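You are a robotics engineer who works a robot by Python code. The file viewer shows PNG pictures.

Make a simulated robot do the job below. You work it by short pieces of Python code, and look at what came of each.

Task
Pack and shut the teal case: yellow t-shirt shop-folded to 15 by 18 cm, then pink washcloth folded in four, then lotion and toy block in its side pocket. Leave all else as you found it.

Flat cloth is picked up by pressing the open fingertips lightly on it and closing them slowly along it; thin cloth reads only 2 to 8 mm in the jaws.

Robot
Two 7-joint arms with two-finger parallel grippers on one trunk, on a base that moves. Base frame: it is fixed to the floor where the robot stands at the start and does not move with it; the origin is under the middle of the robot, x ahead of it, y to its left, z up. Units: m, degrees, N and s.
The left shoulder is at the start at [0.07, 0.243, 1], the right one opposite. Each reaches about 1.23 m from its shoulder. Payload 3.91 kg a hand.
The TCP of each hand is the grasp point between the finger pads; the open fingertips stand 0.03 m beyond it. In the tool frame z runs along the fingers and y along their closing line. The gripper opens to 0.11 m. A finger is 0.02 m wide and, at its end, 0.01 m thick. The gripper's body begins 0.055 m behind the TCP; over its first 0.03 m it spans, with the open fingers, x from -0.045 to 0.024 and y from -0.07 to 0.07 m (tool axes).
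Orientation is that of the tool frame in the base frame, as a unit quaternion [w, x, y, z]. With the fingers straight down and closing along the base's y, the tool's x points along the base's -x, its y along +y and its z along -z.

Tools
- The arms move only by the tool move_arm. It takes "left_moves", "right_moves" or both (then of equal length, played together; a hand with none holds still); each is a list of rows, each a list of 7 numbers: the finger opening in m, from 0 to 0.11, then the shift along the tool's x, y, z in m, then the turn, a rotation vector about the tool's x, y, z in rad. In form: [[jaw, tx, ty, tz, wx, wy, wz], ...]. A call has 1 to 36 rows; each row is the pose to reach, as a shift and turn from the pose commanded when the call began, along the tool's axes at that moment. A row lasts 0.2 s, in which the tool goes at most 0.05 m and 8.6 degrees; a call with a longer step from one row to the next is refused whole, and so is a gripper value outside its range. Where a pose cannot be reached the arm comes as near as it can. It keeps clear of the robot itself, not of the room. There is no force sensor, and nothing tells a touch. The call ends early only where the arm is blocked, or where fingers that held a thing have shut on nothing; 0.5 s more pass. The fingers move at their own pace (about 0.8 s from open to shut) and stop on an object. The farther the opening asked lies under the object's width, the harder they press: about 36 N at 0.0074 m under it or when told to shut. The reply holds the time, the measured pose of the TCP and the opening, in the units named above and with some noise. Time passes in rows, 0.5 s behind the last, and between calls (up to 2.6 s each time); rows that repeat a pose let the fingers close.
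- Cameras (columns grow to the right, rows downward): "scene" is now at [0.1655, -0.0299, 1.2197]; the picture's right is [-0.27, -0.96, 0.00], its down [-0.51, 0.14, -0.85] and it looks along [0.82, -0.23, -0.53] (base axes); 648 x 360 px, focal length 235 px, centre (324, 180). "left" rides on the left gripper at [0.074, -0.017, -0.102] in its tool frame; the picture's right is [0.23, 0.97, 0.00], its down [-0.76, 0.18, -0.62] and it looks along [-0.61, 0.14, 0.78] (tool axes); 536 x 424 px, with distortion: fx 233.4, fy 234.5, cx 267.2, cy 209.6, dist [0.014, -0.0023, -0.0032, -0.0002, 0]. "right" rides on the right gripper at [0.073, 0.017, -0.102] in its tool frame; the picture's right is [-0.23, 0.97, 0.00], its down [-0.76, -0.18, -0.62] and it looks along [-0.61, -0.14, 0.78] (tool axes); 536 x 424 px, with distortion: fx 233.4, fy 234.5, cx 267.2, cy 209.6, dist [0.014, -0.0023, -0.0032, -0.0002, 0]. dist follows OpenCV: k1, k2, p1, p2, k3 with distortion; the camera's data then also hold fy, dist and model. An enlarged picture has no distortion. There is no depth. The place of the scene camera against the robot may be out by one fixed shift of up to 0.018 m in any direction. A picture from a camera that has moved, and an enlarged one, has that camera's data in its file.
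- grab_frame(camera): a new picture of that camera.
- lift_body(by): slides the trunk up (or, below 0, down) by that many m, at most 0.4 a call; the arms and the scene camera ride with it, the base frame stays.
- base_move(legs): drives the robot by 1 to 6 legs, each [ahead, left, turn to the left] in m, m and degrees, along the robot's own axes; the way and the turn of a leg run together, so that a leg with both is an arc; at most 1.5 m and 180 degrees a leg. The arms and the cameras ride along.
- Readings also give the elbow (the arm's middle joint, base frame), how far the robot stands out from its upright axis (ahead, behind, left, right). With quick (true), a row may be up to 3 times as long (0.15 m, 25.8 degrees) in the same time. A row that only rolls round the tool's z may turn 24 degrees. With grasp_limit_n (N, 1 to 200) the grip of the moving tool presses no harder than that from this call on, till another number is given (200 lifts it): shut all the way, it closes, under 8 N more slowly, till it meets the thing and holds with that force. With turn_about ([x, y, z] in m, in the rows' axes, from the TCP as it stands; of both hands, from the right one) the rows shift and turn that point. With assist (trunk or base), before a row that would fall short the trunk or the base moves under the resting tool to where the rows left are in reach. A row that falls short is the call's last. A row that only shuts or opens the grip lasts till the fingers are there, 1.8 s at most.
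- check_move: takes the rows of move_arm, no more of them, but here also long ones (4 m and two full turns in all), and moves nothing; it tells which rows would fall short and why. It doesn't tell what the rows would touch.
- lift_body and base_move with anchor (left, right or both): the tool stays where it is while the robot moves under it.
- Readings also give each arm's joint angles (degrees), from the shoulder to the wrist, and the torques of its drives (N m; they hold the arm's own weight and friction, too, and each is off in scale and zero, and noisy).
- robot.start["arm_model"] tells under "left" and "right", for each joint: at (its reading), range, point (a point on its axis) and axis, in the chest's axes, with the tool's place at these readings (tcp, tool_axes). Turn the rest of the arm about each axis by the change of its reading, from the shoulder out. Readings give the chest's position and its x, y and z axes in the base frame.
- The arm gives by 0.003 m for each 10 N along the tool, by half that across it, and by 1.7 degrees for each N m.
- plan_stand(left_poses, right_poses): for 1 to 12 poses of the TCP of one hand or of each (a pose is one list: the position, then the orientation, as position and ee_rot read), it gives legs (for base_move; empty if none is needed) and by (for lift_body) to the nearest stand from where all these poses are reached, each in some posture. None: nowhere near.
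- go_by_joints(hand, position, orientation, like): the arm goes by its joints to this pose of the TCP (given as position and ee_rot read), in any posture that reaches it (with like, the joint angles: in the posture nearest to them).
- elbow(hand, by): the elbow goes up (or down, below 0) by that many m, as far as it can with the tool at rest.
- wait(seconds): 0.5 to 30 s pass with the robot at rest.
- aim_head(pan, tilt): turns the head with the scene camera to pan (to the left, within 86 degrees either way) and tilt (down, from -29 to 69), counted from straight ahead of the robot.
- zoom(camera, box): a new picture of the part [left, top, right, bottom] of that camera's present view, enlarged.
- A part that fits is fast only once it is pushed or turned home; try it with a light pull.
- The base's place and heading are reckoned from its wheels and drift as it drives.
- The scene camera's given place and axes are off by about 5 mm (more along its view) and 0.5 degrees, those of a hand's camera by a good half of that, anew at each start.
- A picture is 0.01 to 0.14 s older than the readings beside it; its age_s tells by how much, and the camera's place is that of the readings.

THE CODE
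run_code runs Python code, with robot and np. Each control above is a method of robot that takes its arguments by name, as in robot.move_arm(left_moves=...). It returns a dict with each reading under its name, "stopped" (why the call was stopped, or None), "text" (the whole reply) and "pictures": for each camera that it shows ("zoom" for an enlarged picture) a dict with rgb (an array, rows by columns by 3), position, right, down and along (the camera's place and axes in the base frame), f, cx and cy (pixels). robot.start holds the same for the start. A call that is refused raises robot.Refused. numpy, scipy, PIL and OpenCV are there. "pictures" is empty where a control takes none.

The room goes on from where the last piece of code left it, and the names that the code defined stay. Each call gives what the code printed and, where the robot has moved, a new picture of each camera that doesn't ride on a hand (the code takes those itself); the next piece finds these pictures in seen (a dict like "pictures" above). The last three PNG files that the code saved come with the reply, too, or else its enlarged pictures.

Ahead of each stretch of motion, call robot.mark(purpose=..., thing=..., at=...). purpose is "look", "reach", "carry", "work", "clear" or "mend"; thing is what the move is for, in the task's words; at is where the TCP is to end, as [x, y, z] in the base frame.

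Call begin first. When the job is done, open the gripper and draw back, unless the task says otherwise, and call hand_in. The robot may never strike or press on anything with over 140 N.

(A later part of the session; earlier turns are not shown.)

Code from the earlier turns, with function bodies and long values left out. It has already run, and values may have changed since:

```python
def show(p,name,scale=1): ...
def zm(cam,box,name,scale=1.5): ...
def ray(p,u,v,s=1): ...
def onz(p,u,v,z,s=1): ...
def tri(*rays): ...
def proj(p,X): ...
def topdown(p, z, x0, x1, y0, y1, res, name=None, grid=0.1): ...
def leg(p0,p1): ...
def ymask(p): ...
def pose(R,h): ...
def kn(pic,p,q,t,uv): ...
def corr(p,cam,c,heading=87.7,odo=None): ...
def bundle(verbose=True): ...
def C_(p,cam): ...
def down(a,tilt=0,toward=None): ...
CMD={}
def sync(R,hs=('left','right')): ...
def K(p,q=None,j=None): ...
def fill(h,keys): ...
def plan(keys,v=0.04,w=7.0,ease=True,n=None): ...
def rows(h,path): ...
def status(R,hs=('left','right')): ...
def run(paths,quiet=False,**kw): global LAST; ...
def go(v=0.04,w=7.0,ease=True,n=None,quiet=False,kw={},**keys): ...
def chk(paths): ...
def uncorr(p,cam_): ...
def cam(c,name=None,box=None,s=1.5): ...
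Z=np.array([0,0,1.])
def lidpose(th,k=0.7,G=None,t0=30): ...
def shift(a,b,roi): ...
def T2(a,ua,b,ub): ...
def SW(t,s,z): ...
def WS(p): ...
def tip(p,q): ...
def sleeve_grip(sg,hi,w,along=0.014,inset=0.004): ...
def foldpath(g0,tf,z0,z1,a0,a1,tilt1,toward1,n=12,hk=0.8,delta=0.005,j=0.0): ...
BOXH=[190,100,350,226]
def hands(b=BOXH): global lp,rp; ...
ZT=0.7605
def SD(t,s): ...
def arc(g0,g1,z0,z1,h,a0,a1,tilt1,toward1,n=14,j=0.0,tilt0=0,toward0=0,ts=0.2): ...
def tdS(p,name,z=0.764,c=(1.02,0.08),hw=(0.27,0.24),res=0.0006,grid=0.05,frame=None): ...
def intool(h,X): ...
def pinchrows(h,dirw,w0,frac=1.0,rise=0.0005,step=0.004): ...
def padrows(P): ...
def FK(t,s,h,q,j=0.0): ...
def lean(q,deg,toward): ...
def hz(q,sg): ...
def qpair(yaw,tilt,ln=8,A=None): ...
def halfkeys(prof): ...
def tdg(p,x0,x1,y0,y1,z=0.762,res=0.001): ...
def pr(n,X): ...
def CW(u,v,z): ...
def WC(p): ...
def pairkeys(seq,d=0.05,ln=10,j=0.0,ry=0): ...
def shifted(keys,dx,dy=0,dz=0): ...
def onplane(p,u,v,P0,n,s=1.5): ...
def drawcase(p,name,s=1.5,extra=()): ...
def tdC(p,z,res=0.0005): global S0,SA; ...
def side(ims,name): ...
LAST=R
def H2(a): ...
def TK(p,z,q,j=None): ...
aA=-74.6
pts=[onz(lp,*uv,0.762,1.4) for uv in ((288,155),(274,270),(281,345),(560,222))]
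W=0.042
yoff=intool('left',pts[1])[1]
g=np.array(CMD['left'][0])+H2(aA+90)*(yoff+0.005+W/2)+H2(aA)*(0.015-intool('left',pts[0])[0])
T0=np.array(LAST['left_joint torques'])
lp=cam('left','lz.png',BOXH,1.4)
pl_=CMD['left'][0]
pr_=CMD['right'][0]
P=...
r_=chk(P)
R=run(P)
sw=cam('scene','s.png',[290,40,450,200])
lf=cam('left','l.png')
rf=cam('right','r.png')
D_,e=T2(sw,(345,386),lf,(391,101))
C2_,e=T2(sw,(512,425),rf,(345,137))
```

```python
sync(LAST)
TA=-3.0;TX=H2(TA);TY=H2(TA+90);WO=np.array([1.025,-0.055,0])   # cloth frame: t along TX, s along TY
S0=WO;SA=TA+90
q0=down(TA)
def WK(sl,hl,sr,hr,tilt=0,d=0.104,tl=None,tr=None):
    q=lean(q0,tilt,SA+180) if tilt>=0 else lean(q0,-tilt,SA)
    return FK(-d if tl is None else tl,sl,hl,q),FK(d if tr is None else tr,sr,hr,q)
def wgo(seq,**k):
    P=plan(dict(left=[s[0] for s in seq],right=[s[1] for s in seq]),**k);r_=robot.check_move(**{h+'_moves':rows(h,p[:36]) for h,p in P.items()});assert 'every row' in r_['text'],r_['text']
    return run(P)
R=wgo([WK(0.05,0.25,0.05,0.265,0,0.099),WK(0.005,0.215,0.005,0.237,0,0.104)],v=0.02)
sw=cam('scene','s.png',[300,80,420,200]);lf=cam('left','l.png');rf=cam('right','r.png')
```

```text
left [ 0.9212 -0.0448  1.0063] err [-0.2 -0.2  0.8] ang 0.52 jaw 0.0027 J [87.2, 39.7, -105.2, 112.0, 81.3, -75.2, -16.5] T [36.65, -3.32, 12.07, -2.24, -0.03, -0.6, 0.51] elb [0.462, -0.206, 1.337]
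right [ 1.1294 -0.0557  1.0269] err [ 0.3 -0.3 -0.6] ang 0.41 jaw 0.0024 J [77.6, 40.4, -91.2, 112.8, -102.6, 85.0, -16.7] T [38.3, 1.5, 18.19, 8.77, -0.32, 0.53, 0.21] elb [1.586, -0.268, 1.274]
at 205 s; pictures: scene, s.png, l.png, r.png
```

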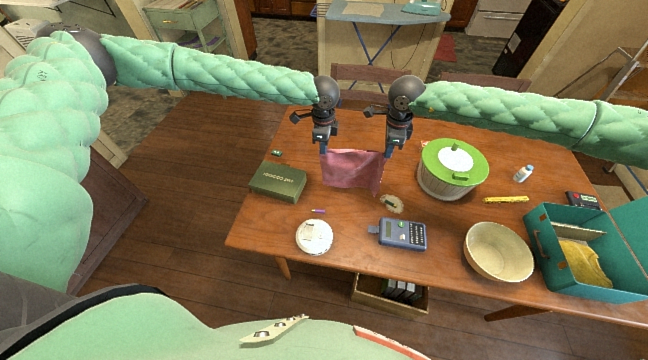

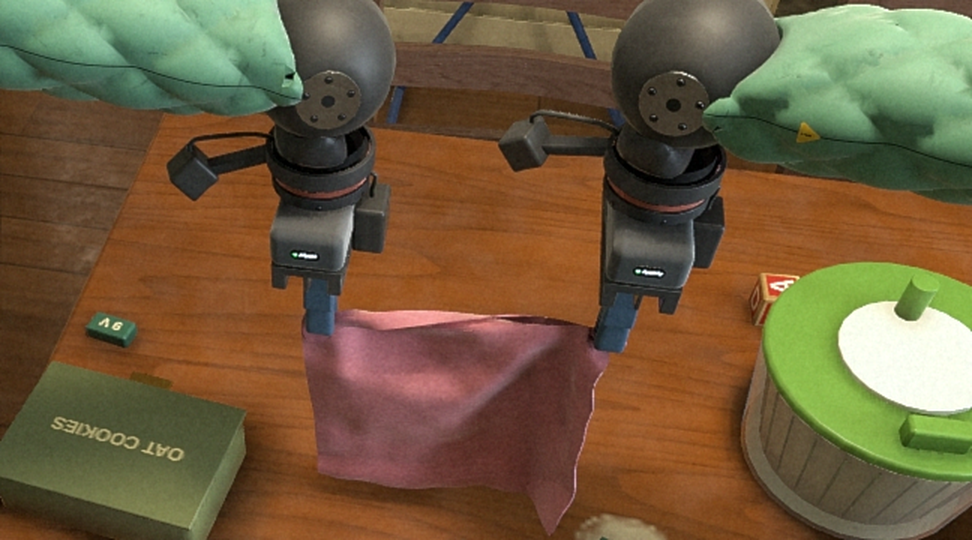

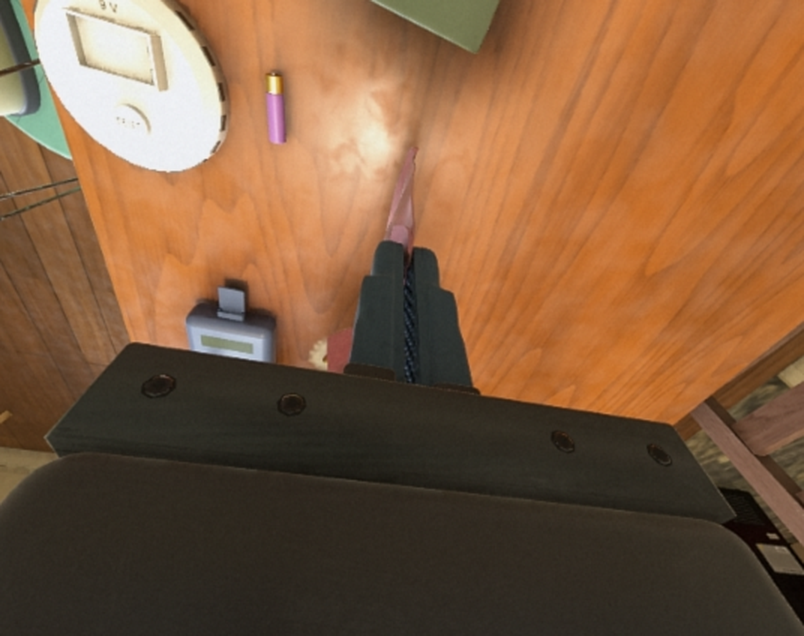

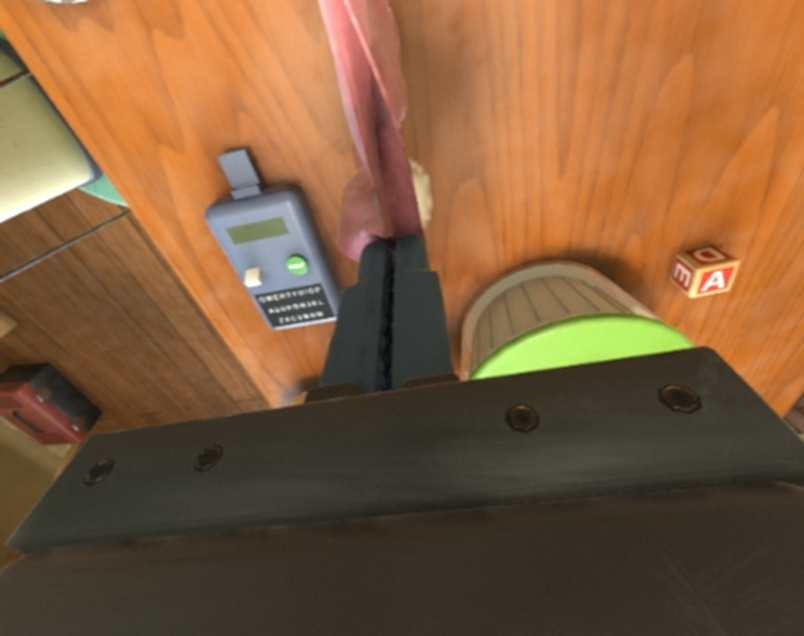

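```python
robot.mark(purpose='work',thing='pink washcloth',at=SW(0.104,0.235,0.80).tolist())
R=wgo([WK(0.022,0.182,0.022,0.204,4),WK(0.07,0.128,0.075,0.146,10),WK(0.14,0.062,0.155,0.07,12),WK(0.185,0.022,0.205,0.024,10),WK(0.212,0.012,0.234,0.012,8)],v=0.02)
sw=cam('scene','s.png',[300,110,430,210]);lf=cam('left','l.png')
tdS(sw,'t1.png',z=0.763,frame=(-0.17,0.17,-0.04,0.30),res=0.0005,grid=0.025);
```

```text
left [0.9316 0.1646 0.8013] err [-0.9 -1.7 -0.9] ang 0.45 jaw 0.0027 J [73.5, 20.4, -104.2, 62.0, 90.3, -71.1, -47.8] T [46.34, -1.09, 8.51, -5.28, -0.37, -0.89, 0.52] elb [0.628, -0.156, 1.213]
right [1.1414 0.1774 0.801 ] err [ 0.1 -0.  -1.2] ang 0.09 jaw 0.0024 J [68.4, 18.7, -93.1, 57.0, -97.4, 76.2, -50.0] T [50.02, 1.63, 13.6, 7.08, -0.56, 0.62, 0.29] elb [1.405, -0.199, 1.174]
at 209 s; pictures: scene, s.png, l.png, t1.png
```

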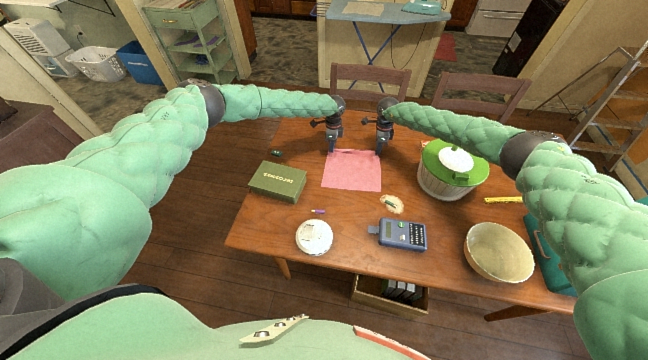

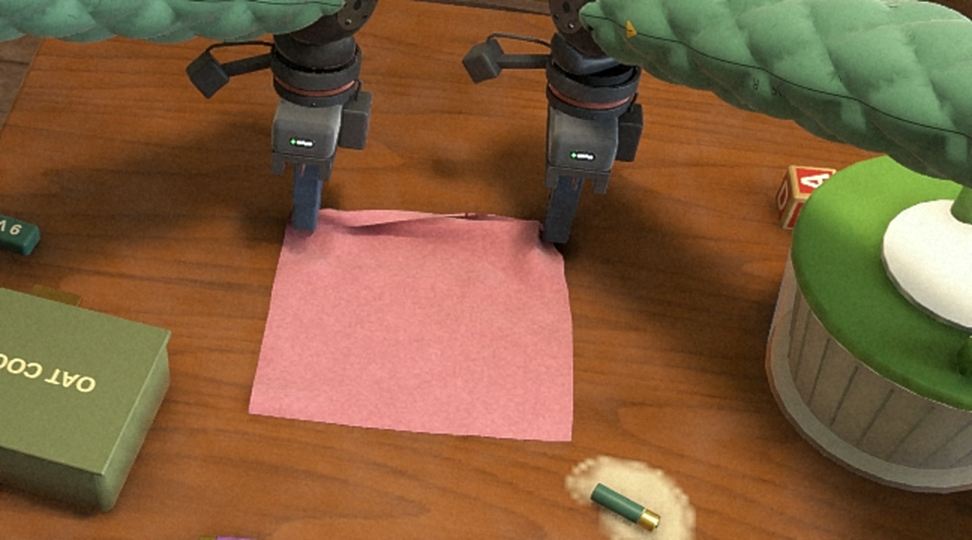

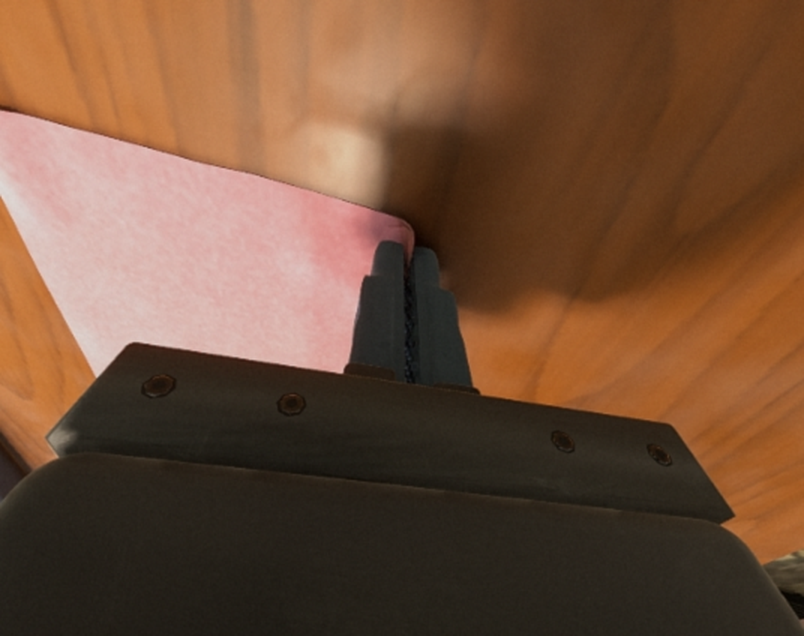

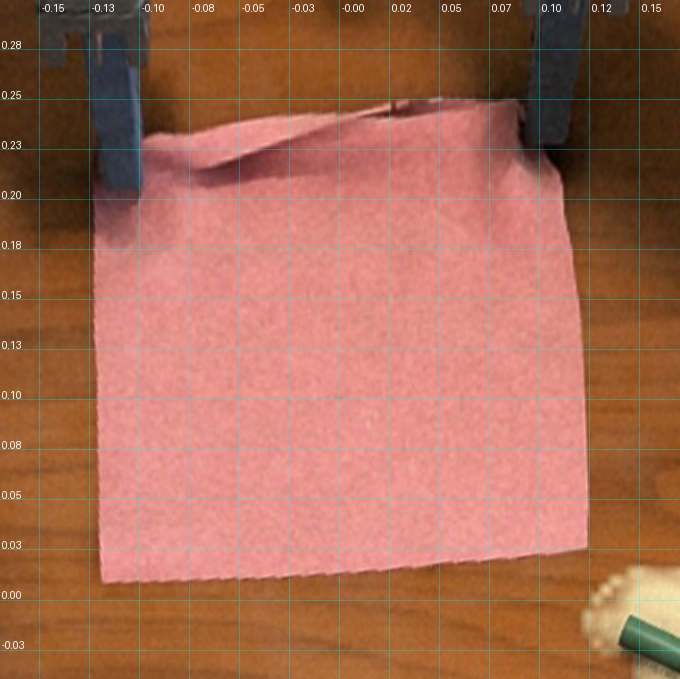

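```python
robot.mark(purpose='work',thing='pink washcloth',at=SW(0.118,0.05,0.80).tolist())
R=wgo([WK(0.185,0.042,0.203,0.044,4,tl=-0.107,tr=0.108),WK(0.14,0.070,0.156,0.074,-4,tl=-0.107,tr=0.112),WK(0.10,0.058,0.112,0.062,-13,tl=-0.105,tr=0.115),WK(0.058,0.022,0.064,0.024,-22,tl=-0.104,tr=0.116)],v=0.016)
sw=cam('scene','s.png',[300,120,430,220]);lf=cam('left','l.png');rf=cam('right','r.png')
```

```text
left [ 0.9254 -0.004   0.8108] err [ 1.8 -1.1  0.5] ang 0.65 jaw 0.0027 J [74.7, 35.2, -113.0, 103.5, 43.4, -59.6, -2.5] T [36.5, 4.14, 8.11, -1.85, -0.41, -2.67, 0.54] elb [0.497, -0.204, 1.233]
right [ 1.1429 -0.0084  0.812 ] err [-0.7 -0.  -0.3] ang 0.53 jaw 0.0024 J [65.4, 37.7, -100.3, 103.1, -139.3, 65.2, -8.9] T [38.24, 10.79, 15.27, 8.06, -0.88, 2.0, 0.28] elb [1.564, -0.285, 1.175]
at 212 s; pictures: scene, s.png, l.png, r.png
```

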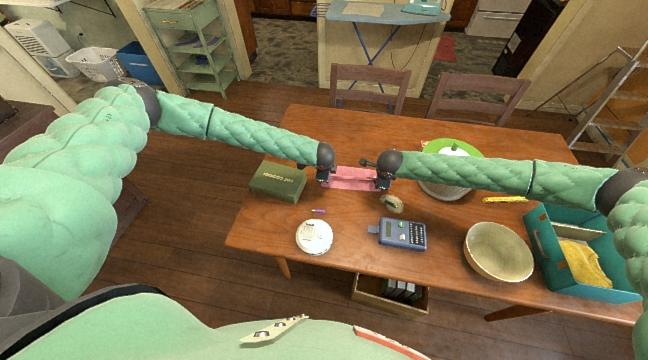

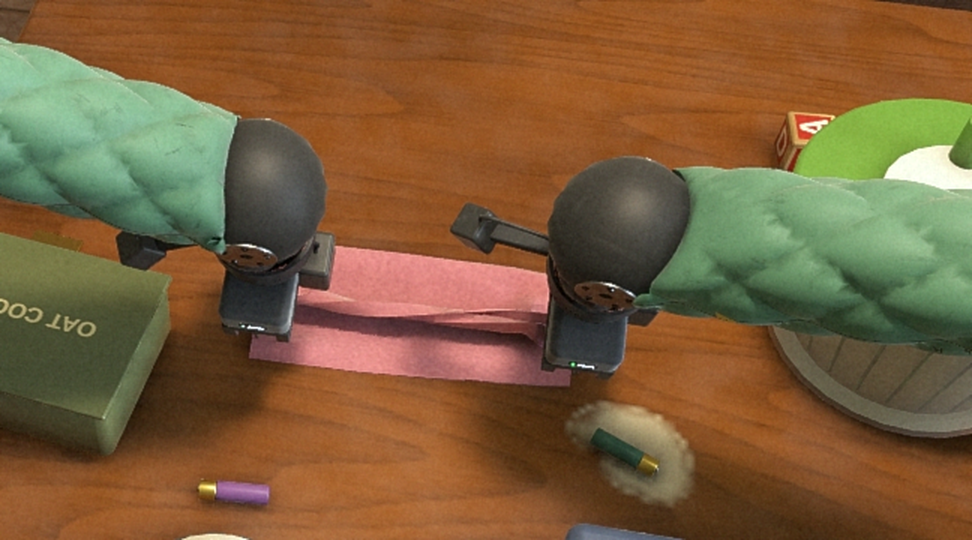

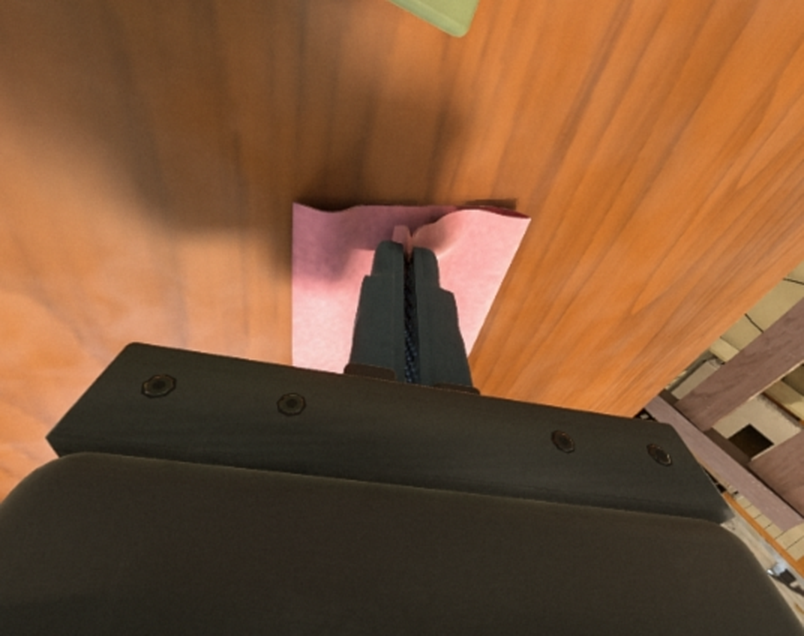

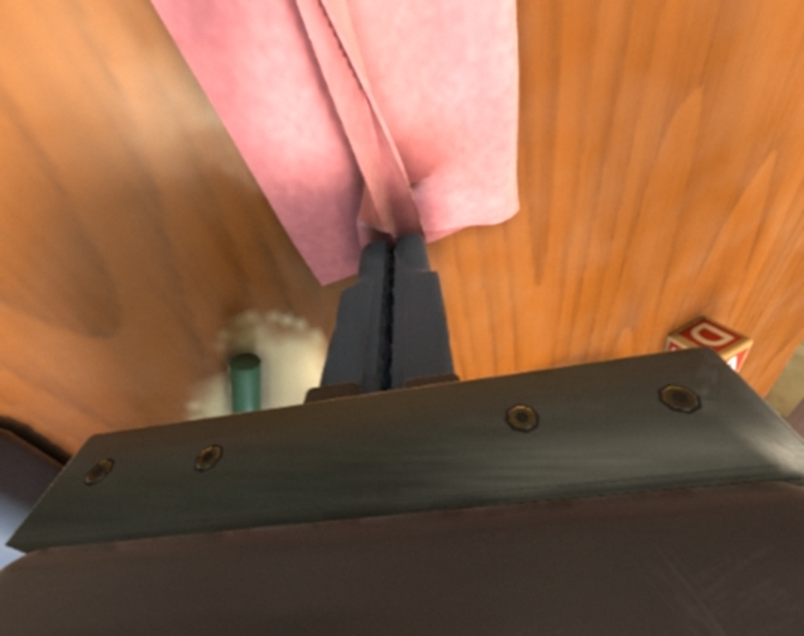

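```python
pr('nearL',onz(lf,293,203,0.762,1.5));pr('nearR',onz(rf,322,285,0.762,1.5))
pr('foldL',onz(lf,530,218,0.772,1.5));pr('foldR',onz(rf,519,212,0.772,1.5));pr('foldMid',onz(rf,518,0,0.772,1.5));pr('fold s',onz(sw,336,246,0.772,1.5));pr('fold s',onz(sw,545,271,0.772,1.5))
hands([200,110,340,220])
```

```text
nearL [-0.1171  0.0146] 0.0015
nearR [0.1255 0.0314] 0.0015
foldL [-0.1214  0.1256] 0.0115
foldR [0.1235 0.1293] 0.0115
foldMid [0.0481 0.1304] 0.0115
fold s [-0.0684  0.1234] 0.0115
fold s [0.0987 0.1269] 0.0115
at 212 s; pictures: lz.png, rz.png
```

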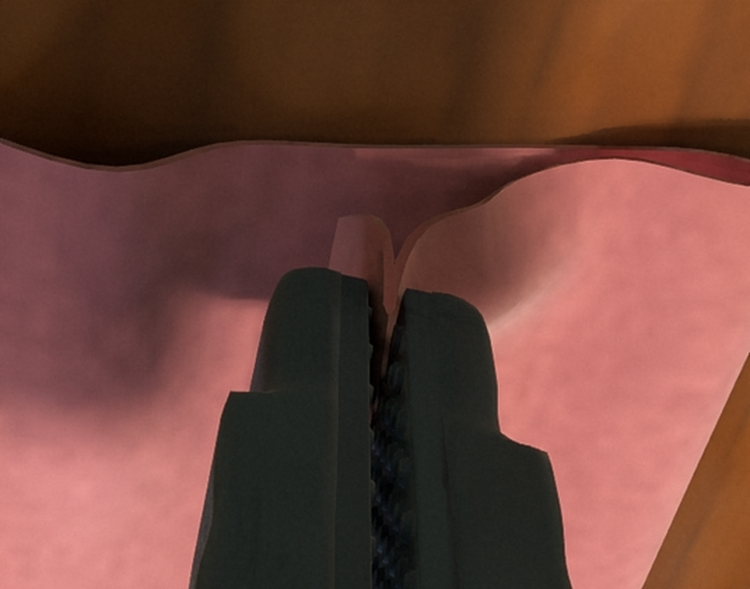

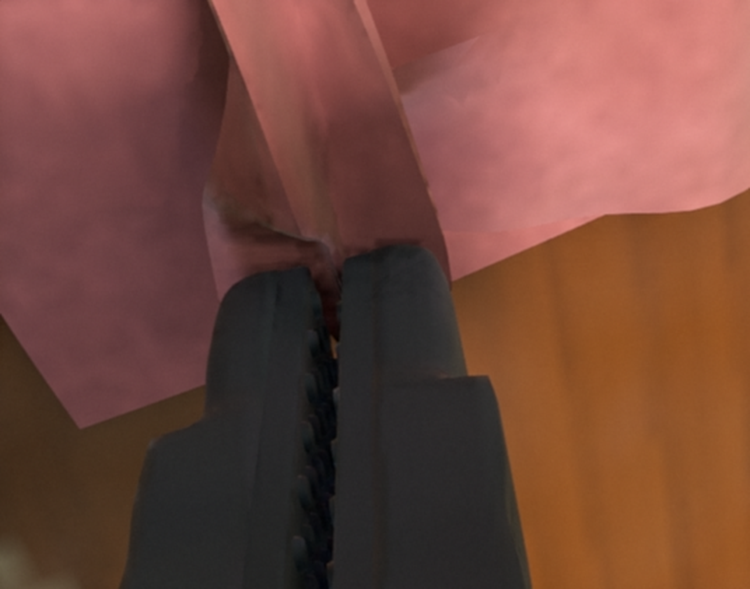

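```python
robot.mark(purpose='mend',thing='pink washcloth',at=SW(0.11,0.225,0.81).tolist())
R=wgo([WK(0.10,0.06,0.112,0.066,-13,tl=-0.104,tr=0.109),WK(0.155,0.058,0.175,0.064,-4,tl=-0.105,tr=0.106),WK(0.202,0.02,0.228,0.02,4,tl=-0.106,tr=0.105)],v=0.022)
sw=cam('scene','s0.png',[300,110,430,210])
robot.mark(purpose='work',thing='pink washcloth',at=SW(0.112,0.07,0.80).tolist())
R=wgo([WK(0.168,0.040,0.188,0.044,0,tl=-0.106,tr=0.107),WK(0.128,0.036,0.142,0.040,-8,tl=-0.104,tr=0.110),WK(0.098,0.022,0.106,0.024,-15,tl=-0.103,tr=0.112),WK(0.080,0.014,0.086,0.015,-20,tl=-0.102,tr=0.113)],v=0.014)
lf=cam('left','l.png');rf=cam('right','r.png')
```

```text
left [0.9297 0.1528 0.81  ] err [-0.1 -1.6 -0.4] ang 0.38 jaw 0.0027 J [75.2, 22.9, -106.3, 68.1, 87.8, -67.1, -43.3] T [44.32, -0.28, 8.12, -4.88, -0.51, -1.25, 0.58] elb [0.605, -0.158, 1.228]
right [1.1423 0.1694 0.8097] err [ 0.4  0.1 -0.7] ang 0.45 jaw 0.0024 J [69.1, 21.3, -94.2, 62.6, -99.6, 73.2, -46.4] T [49.65, 3.51, 14.25, 6.48, -0.79, 0.78, 0.31] elb [1.428, -0.204, 1.182]
left [0.9272 0.0188 0.803 ] err [ 0.4 -1.2  0.3] ang 0.47 jaw 0.0027 J [75.3, 33.5, -113.4, 99.3, 47.7, -58.0, -5.2] T [37.69, 0.76, 9.14, -1.76, -0.45, -1.58, 0.48] elb [0.511, -0.195, 1.236]
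right [1.1419 0.0148 0.8036] err [ 0.1  0.1 -0.1] ang 0.44 jaw 0.0024 J [66.5, 35.8, -101.1, 98.8, -135.5, 63.4, -11.8] T [38.88, 6.76, 15.94, 8.78, -0.65, 1.11, 0.25] elb [1.55, -0.273, 1.179]
at 218 s; pictures: scene, s0.png, l.png, r.png
```

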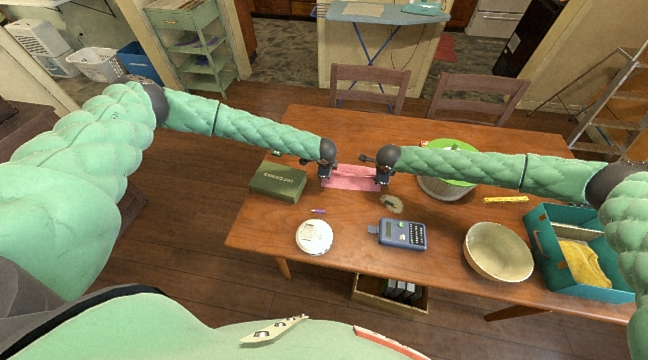

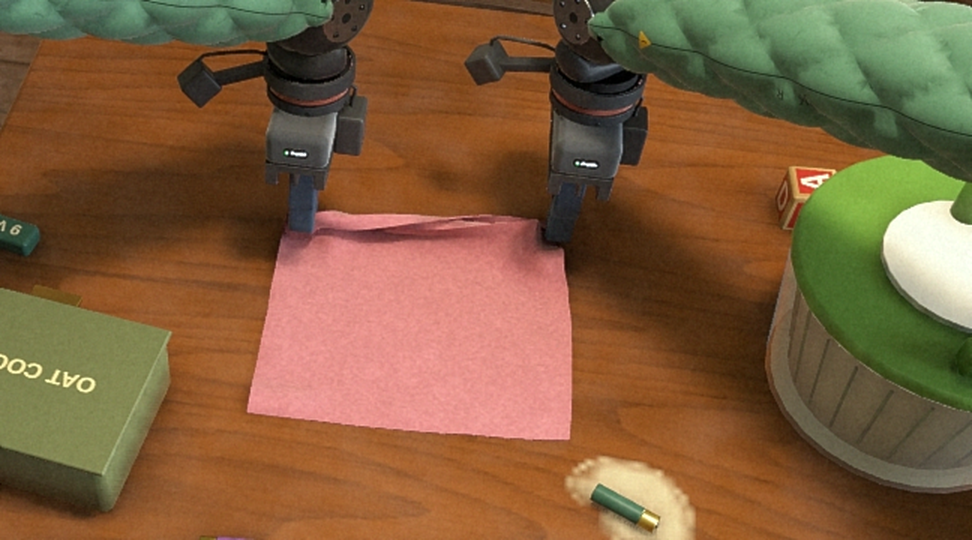

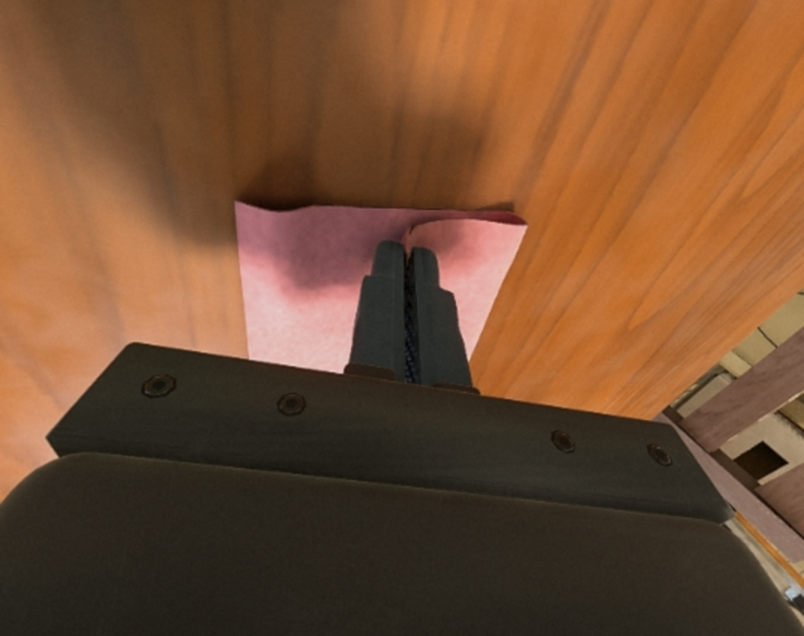

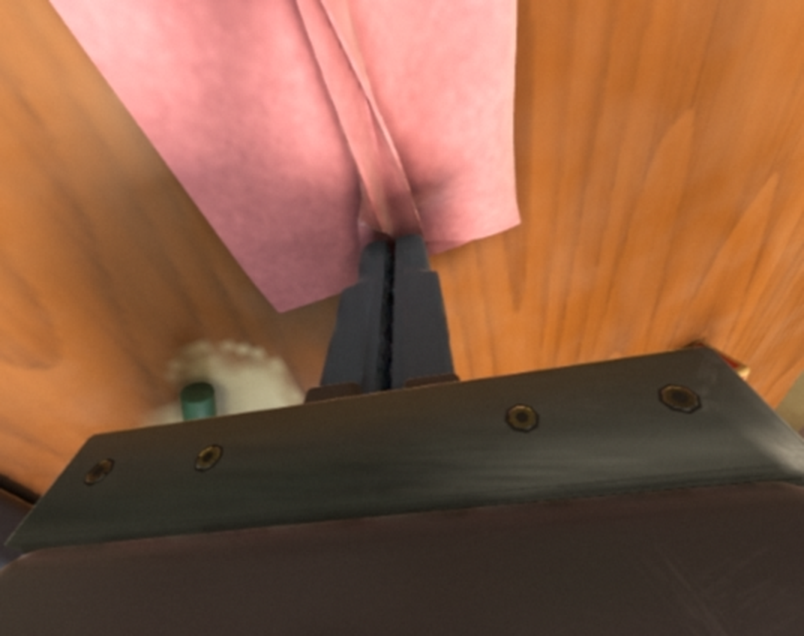

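```python
pr('nearL',onz(lf,234,201,0.763,1.5));pr('nearR',onz(rf,280,312,0.762,1.5))
pr('foldL',onz(lf,527,224,0.770,1.5));pr('foldR',onz(rf,521,222,0.770,1.5));pr('foldMid',onz(rf,517,0,0.770,1.5));pr('foldL2',onz(lf,472,365,0.770,1.5))
pr('flat nearL',onz(sw,247,412,0.762,1.5));pr('flat nearR',onz(sw,570,439,0.762,1.5))
```

```text
nearL [-0.1189  0.0152] 0.0025
nearR [0.1243 0.0324] 0.0015
foldL [-0.1225  0.1384] 0.0095
foldR [0.1211 0.146 ] 0.0095
foldMid [0.0455 0.1451] 0.0095
foldL2 [-0.0248  0.149 ] 0.0095
flat nearL [-0.1199  0.0102] 0.0015
flat nearR [0.1235 0.0286] 0.0015
at 218 s; pictures: none, as the robot has not moved
```

```python
ql=lean(q0,5,SA);qr=lean(q0,28,SA)
go(left=[FK(-0.102,0.064,0.008,ql)],right=[FK(0.111,0.074,0.012,qr)],n=4,quiet=True)
robot.mark(purpose='clear',thing='pink washcloth',at=SW(0.11,0.05,0.88).tolist())
pl_=CMD['left'][0];pr_=CMD['right'][0];y=qr.apply([0,1,0]);z=qr.apply([0,0,1]);print(y)
rel=dict(left=[(pl_-TY*0.005+Z*0.001,ql,0.016),(pl_-TY*0.013+Z*0.002,ql,0.034),(pl_-TY*0.019+Z*0.003,ql,0.05),(pl_-TY*0.02+Z*0.005,ql,0.05),(pl_-TY*0.02+Z*0.018,ql,0.05),(pl_-TY*0.02+Z*0.045,ql,0.05),(pl_-TY*0.02+Z*0.07,ql,0.05),(pl_-TY*0.02+Z*0.08,ql,0.05)],
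 right=[(pr_+y*0.006+Z*0.001,qr,0.016),(pr_+y*0.016+Z*0.002,qr,0.034),(pr_+y*0.023+Z*0.002,qr,0.05),(pr_+y*0.024+Z*0.002,qr,0.05),(pr_+y*0.022-z*0.014,qr,0.05),(pr_+y*0.018-z*0.04,qr,0.05),(pr_+y*0.018-z*0.05+Z*0.02,qr,0.05),(pr_+y*0.018-z*0.05+Z*0.03,qr,0.05)])
R=run(rel)
sw=cam('scene','s.png',[300,130,430,220]);lf=cam('left','l.png');rf=cam('right','r.png')
```

```text
[0.0462 0.8817 0.4695]
left [ 0.9247 -0.0089  0.8787] err [-0.6 -0.6  0.3] ang 0.33 jaw 0.0497 J [81.5, 35.2, -111.8, 103.0, 70.6, -64.5, -16.0] T [37.54, -2.76, 11.18, -0.2, -0.06, -0.48, 0.62] elb [0.497, -0.191, 1.2869]
right [ 1.1394 -0.0089  0.8809] err [ 0.8 -0.4 -0.7] ang 0.19 jaw 0.0502 J [69.0, 39.5, -100.0, 109.8, -143.5, 69.3, -5.1] T [36.51, 2.72, 16.28, 11.39, -0.74, 0.37, 0.3] elb [1.579, -0.284, 1.205]
at 222 s; pictures: scene, s.png, l.png, r.png
```

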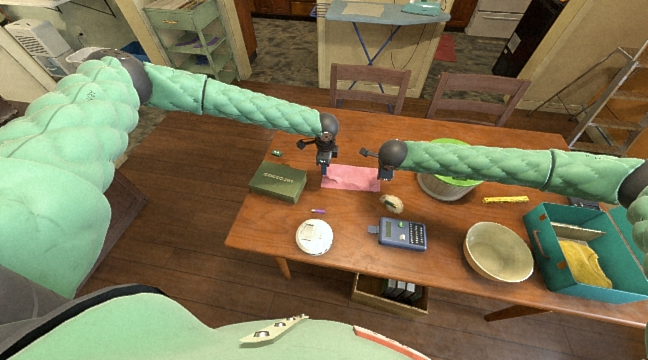

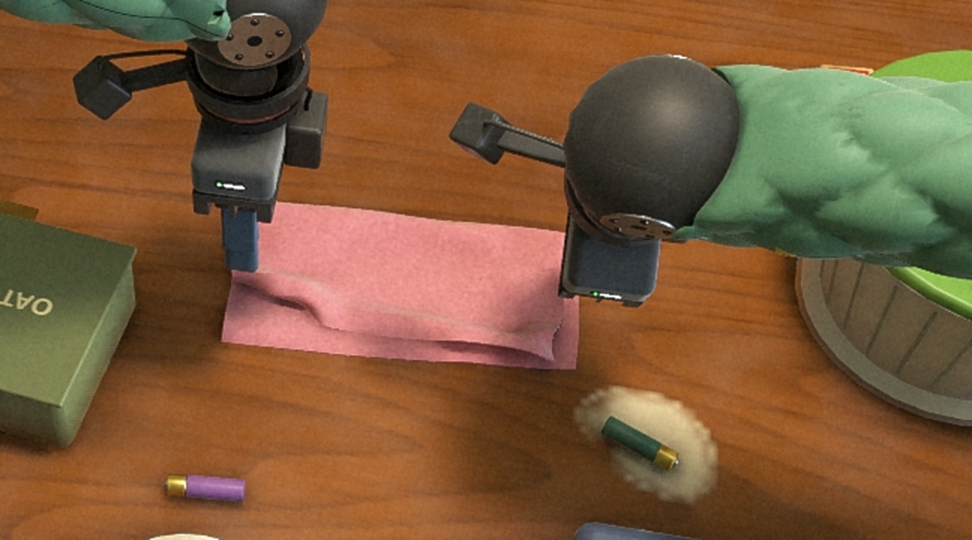

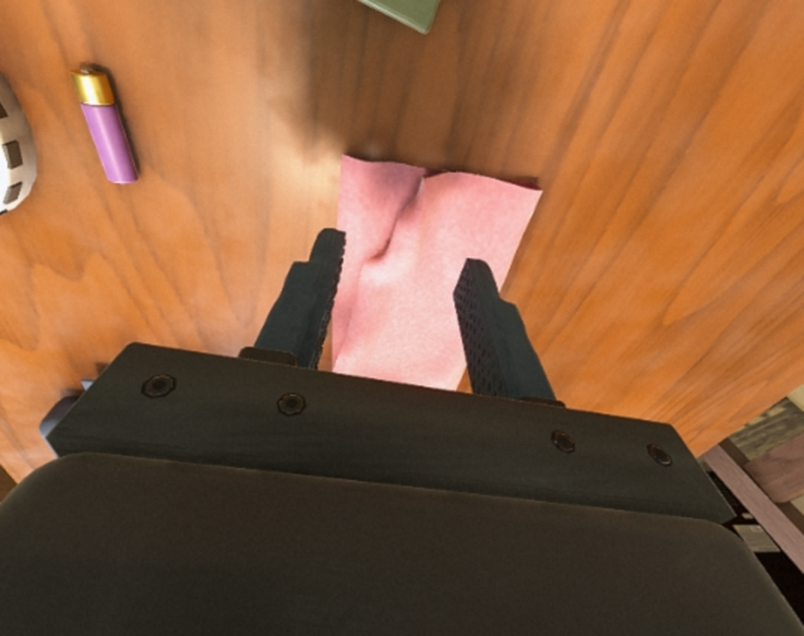

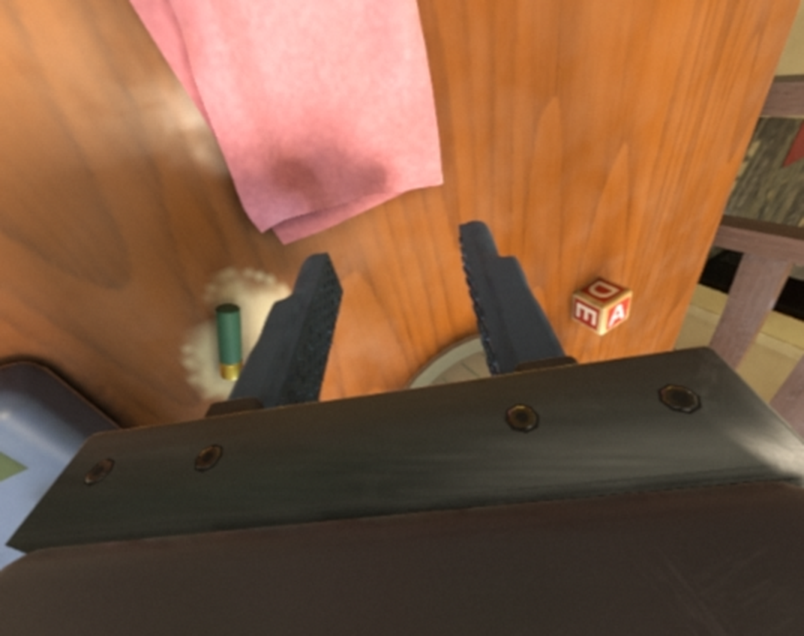

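```python
lp=cam('left','lz.png',[205,85,335,205],1.7)
s2_=cam('scene','s.png',[314,166,354,193])
tdS(sw,'t1.png',z=0.765,frame=(-0.15,0.15,-0.02,0.18),res=0.0004,grid=0.025);
```

```text
at 222 s; pictures: lz.png, s.png, t1.png
```

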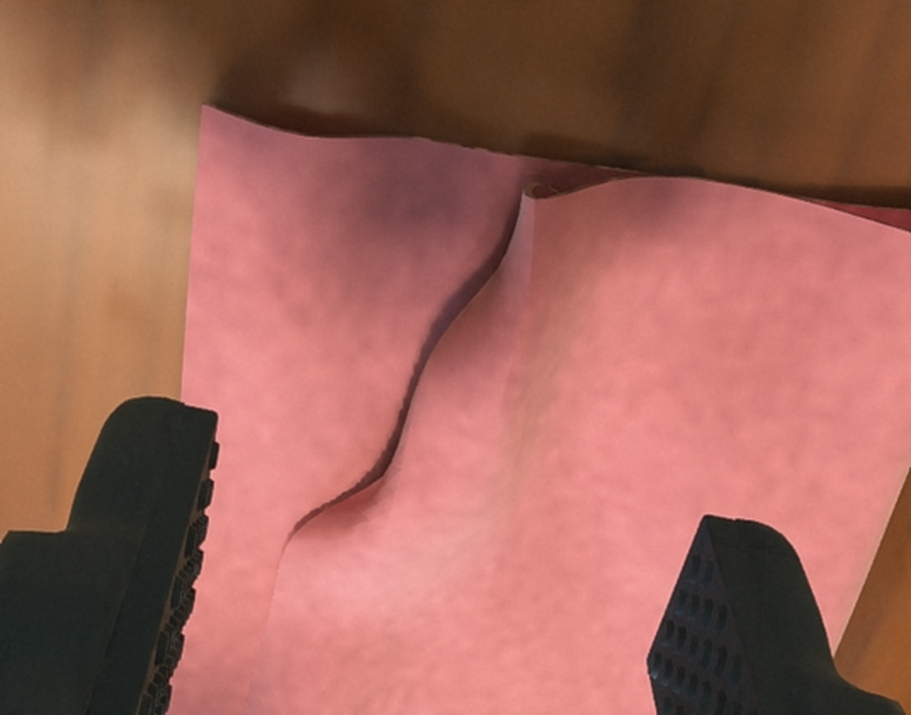

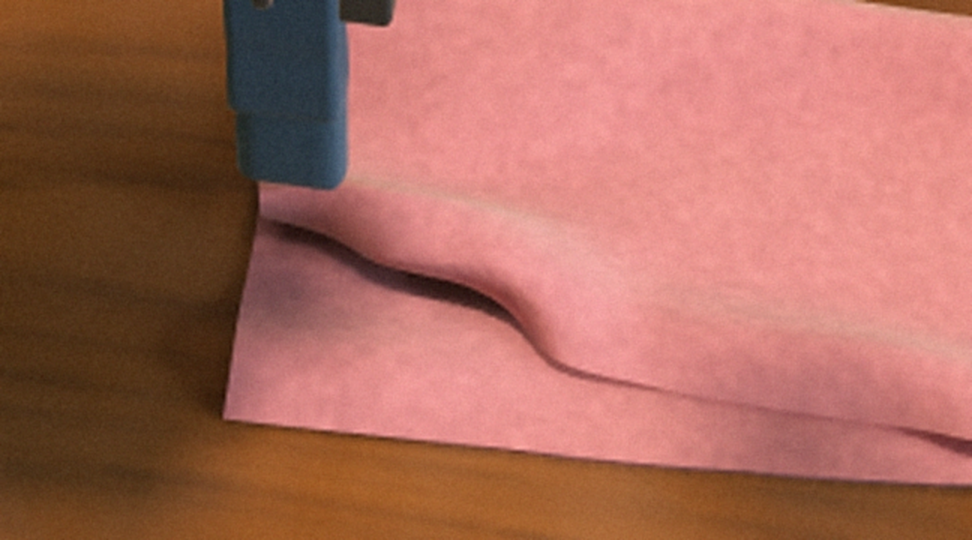

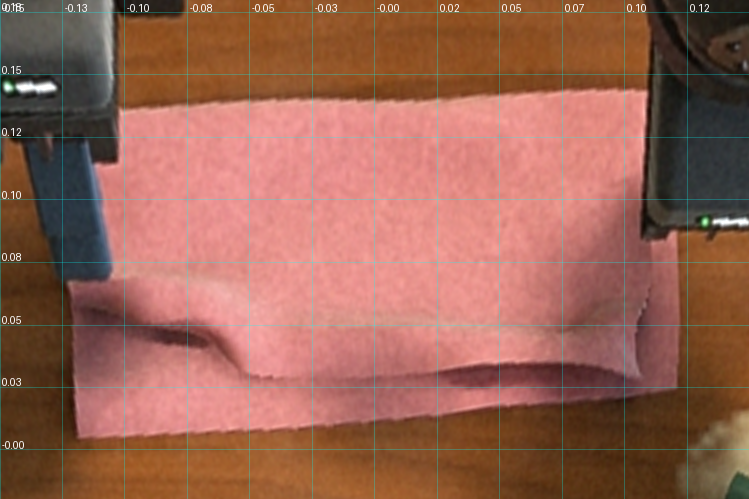

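```python
lp2=cam('left','lz.png',[255,100,305,140],1.7)
for n,a,b in (('ridge end',(527,192),(259,219)),('kink',(380,482),(510,305)),('edge',(288,540),(557,366)),('nearL',(202,103),(223,418))):
    X,e=T2(lp,a,s2_,b);pr(n,X);print(e)
```

```text
ridge end [-0.1186  0.0575] 0.0059
[0.0026, 0.0026]
kink [-0.0642  0.0472] 0.001
[0.0014, 0.0014]
edge [-0.0517  0.033 ] 0.0025
[0.0022, 0.0022]
nearL [-0.1182  0.0103] -0.0026
[0.0016, 0.0016]
at 222 s; pictures: lz.png
```

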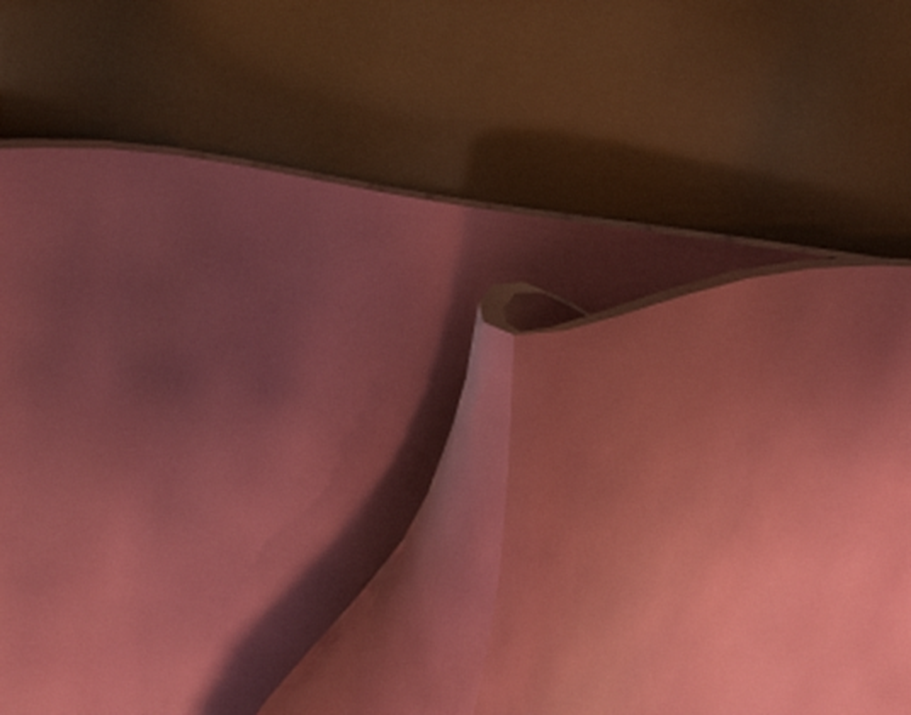

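```python
robot.mark(purpose='mend',thing='pink washcloth',at=SW(-0.075,0.056,ZT+0.034).tolist())
sync(LAST,['left'])
R=go(left=[FK(-0.08,0.055,0.035,q0,0.03),FK(-0.076,0.055,0.015,q0,0.028),FK(-0.076,0.055,0.0035,q0,0.028)],v=[0.025,0.015,0.006])
l0=cam('left','l0.png',BOXH,1.4)
R=run(dict(left=pinchrows('left',TY,0.028,frac=0.3,step=0.004,rise=0.0005)),grasp_limit_n=10)
lp=cam('left','lz.png',BOXH,1.4)
```

```text
left [0.9514 0.0036 0.7936] err [-0.6 -0.3 -0.4] ang 0.12 jaw 0.0267 J [75.7, 29.2, -112.2, 92.1, 74.1, -61.8, -20.9] T [39.64, -2.97, 10.67, -0.73, -0.1, -0.32, 0.49] elb [0.548, -0.177, 1.235]
left [0.9523 0.0066 0.7943] err [ 0.1 -0.9 -0.1] ang 0.23 jaw 0.0027 J [75.7, 29.0, -112.1, 91.7, 74.2, -62.1, -21.2] T [39.15, -3.28, 10.13, -0.72, 0.05, -0.29, 0.52] elb [0.55, -0.176, 1.235]
at 227 s; pictures: scene, l0.png, lz.png
```

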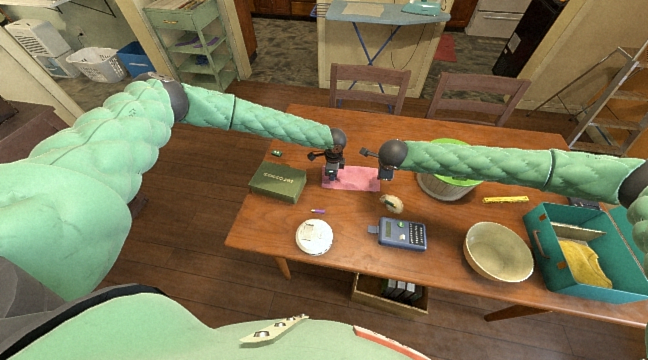

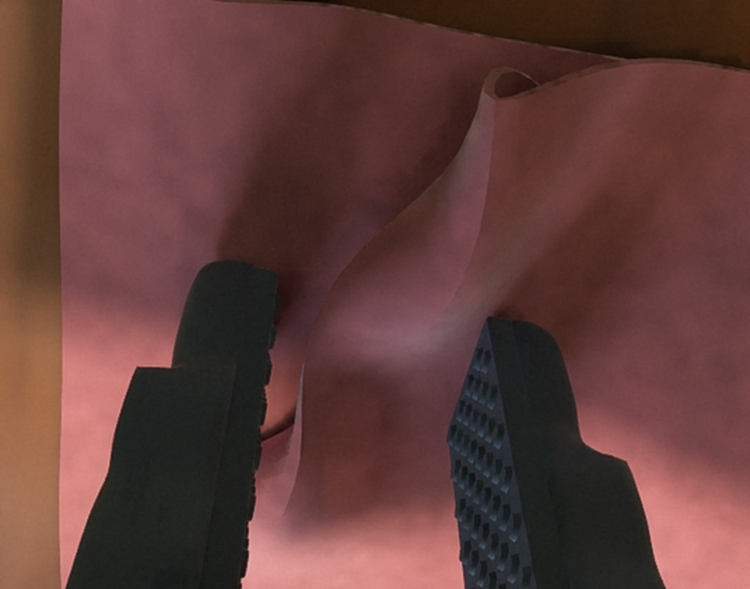

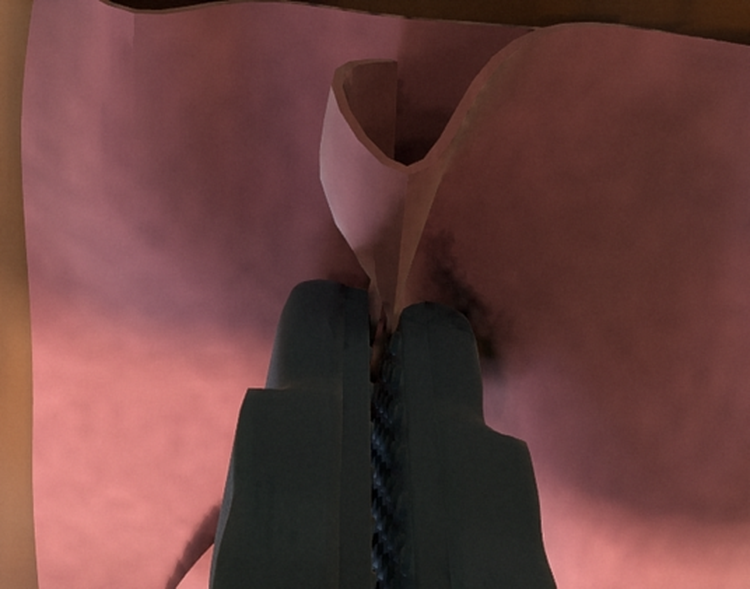

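```python
qm=lean(q0,35,SA+180)
R=go(left=[FK(-0.076,0.058,0.018,lean(q0,12,SA+180)),FK(-0.076,0.054,0.03,qm)],v=0.012)
lp=cam('left','lz.png',[190,70,370,226],1.6);s2_=cam('scene','s.png',[305,155,385,205])
```

```text
left [0.9529 0.0189 0.8155] err [ 0.1 -1.2  0.4] ang 0.06 jaw 0.0027 J [73.1, 22.3, -106.6, 71.4, 108.3, -86.4, -44.3] T [43.41, -2.85, 10.05, -1.81, 0.57, -0.87, 0.59] elb [0.61, -0.162, 1.209]
at 229 s; pictures: scene, lz.png, s.png
```

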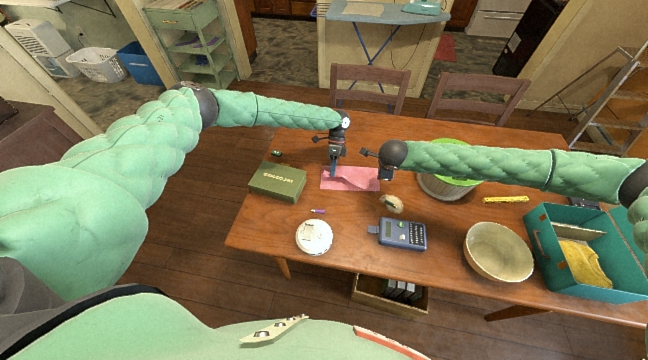

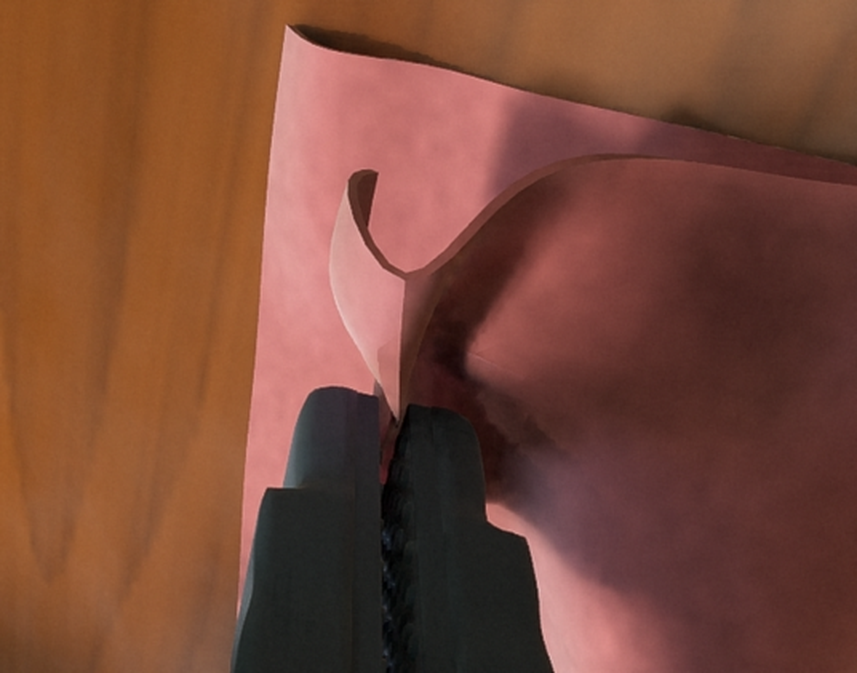

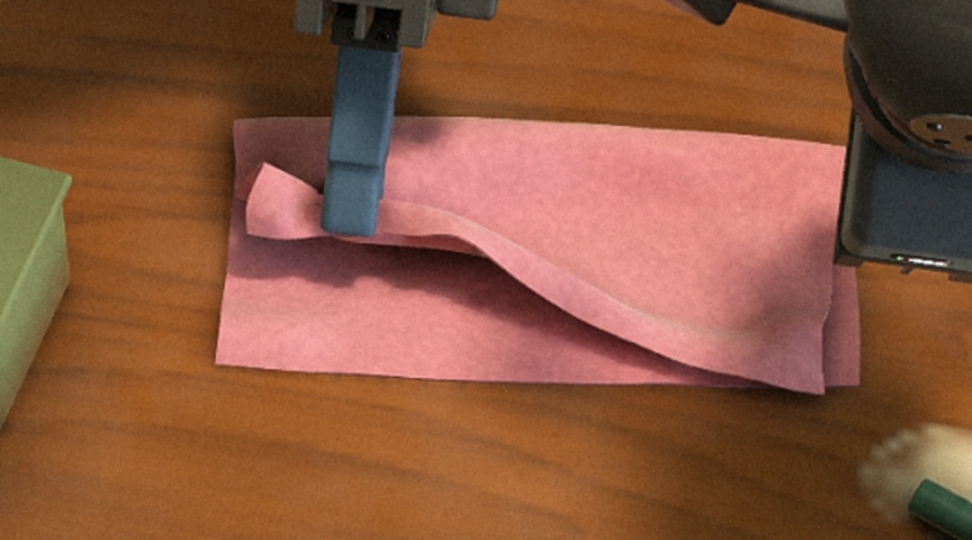

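```python
lf=cam('left','l.png')
pr('nearL',onz(lp,287,25,0.765,1.6));pr('near edge',onz(lp,248,480,0.762,1.6))
for n,uv in dict(nearL=(216,363),nearM=(500,381),nearR=(859,385),foldL=(233,120),foldM=(520,119),foldR=(843,146),topR=(823,394)).items():pr(n,onz(s2_,*uv,0.762 if 'near' in n else 0.768,1.5))
X,e=T2(lp,(405,276),s2_,(264,163));pr('apex',X);X,e=T2(lp,(357,171),s2_,(248,235));pr('tail end',X)
```

```text
nearL [-0.12    0.0046] 0.0045
near edge [-0.0383  0.0104] 0.0015
nearL [-0.1202 -0.0026] 0.0015
nearM [-0.0132  0.0082] 0.0015
nearR [0.1201 0.0301] 0.0015
foldL [-0.135   0.1121] 0.0075
foldM [-0.0208  0.133 ] 0.0075
foldR [0.1084 0.1417] 0.0075
topR [0.1061 0.0194] 0.0075
apex [-0.1116  0.0594] 0.0491
tail end [-0.1139  0.0386] 0.0303
at 229 s; pictures: l.png
```

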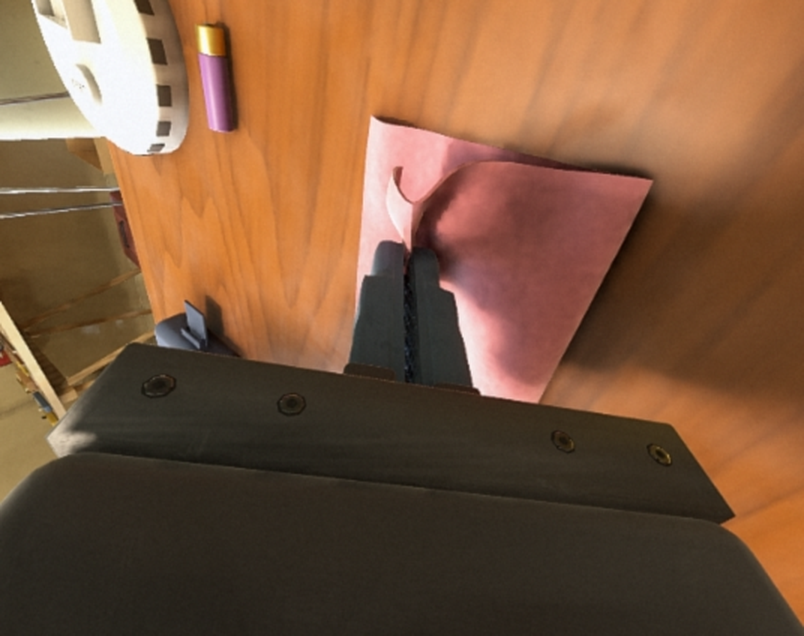

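```python
qn=lean(q0,25,SA+180)
go(left=[FK(-0.075,0.041,0.021,qm),FK(-0.074,0.032,0.013,qm),FK(-0.074,0.038,0.007,qn)],v=0.007,quiet=True)
l0=cam('left','l0.png',[190,70,370,226],1.6)
p=CMD['left'][0];y=qn.apply([0,-1,0]);print(y)
R=run(dict(left=[(p+y*0.005,qn,0.014),(p+y*0.013,qn,0.03),(p+y*0.02,qn,0.044),(p+y*0.021+Z*0.003,qn,0.044),(p+y*0.021+Z*0.015,qn,0.044),(p+y*0.021+Z*0.035,lean(q0,18,SA+180),0.044),(p+y*0.021+Z*0.05,lean(q0,11,SA+180),0.044)]))
lp=cam('left','lz.png',[190,70,370,226],1.6);s2_=cam('scene','s.png',[305,155,395,205])
```

```text
[-0.0474 -0.9051  0.4226]
left [ 0.9525 -0.0204  0.8528] err [-0.3 -0.9 -0.8] ang 0.25 jaw 0.044 J [78.8, 30.3, -110.2, 94.5, 87.4, -69.6, -25.5] T [39.87, -3.52, 11.92, -0.68, 0.23, -0.48, 0.53] elb [0.539, -0.174, 1.263]
at 233 s; pictures: scene, l0.png, lz.png, s.png
```

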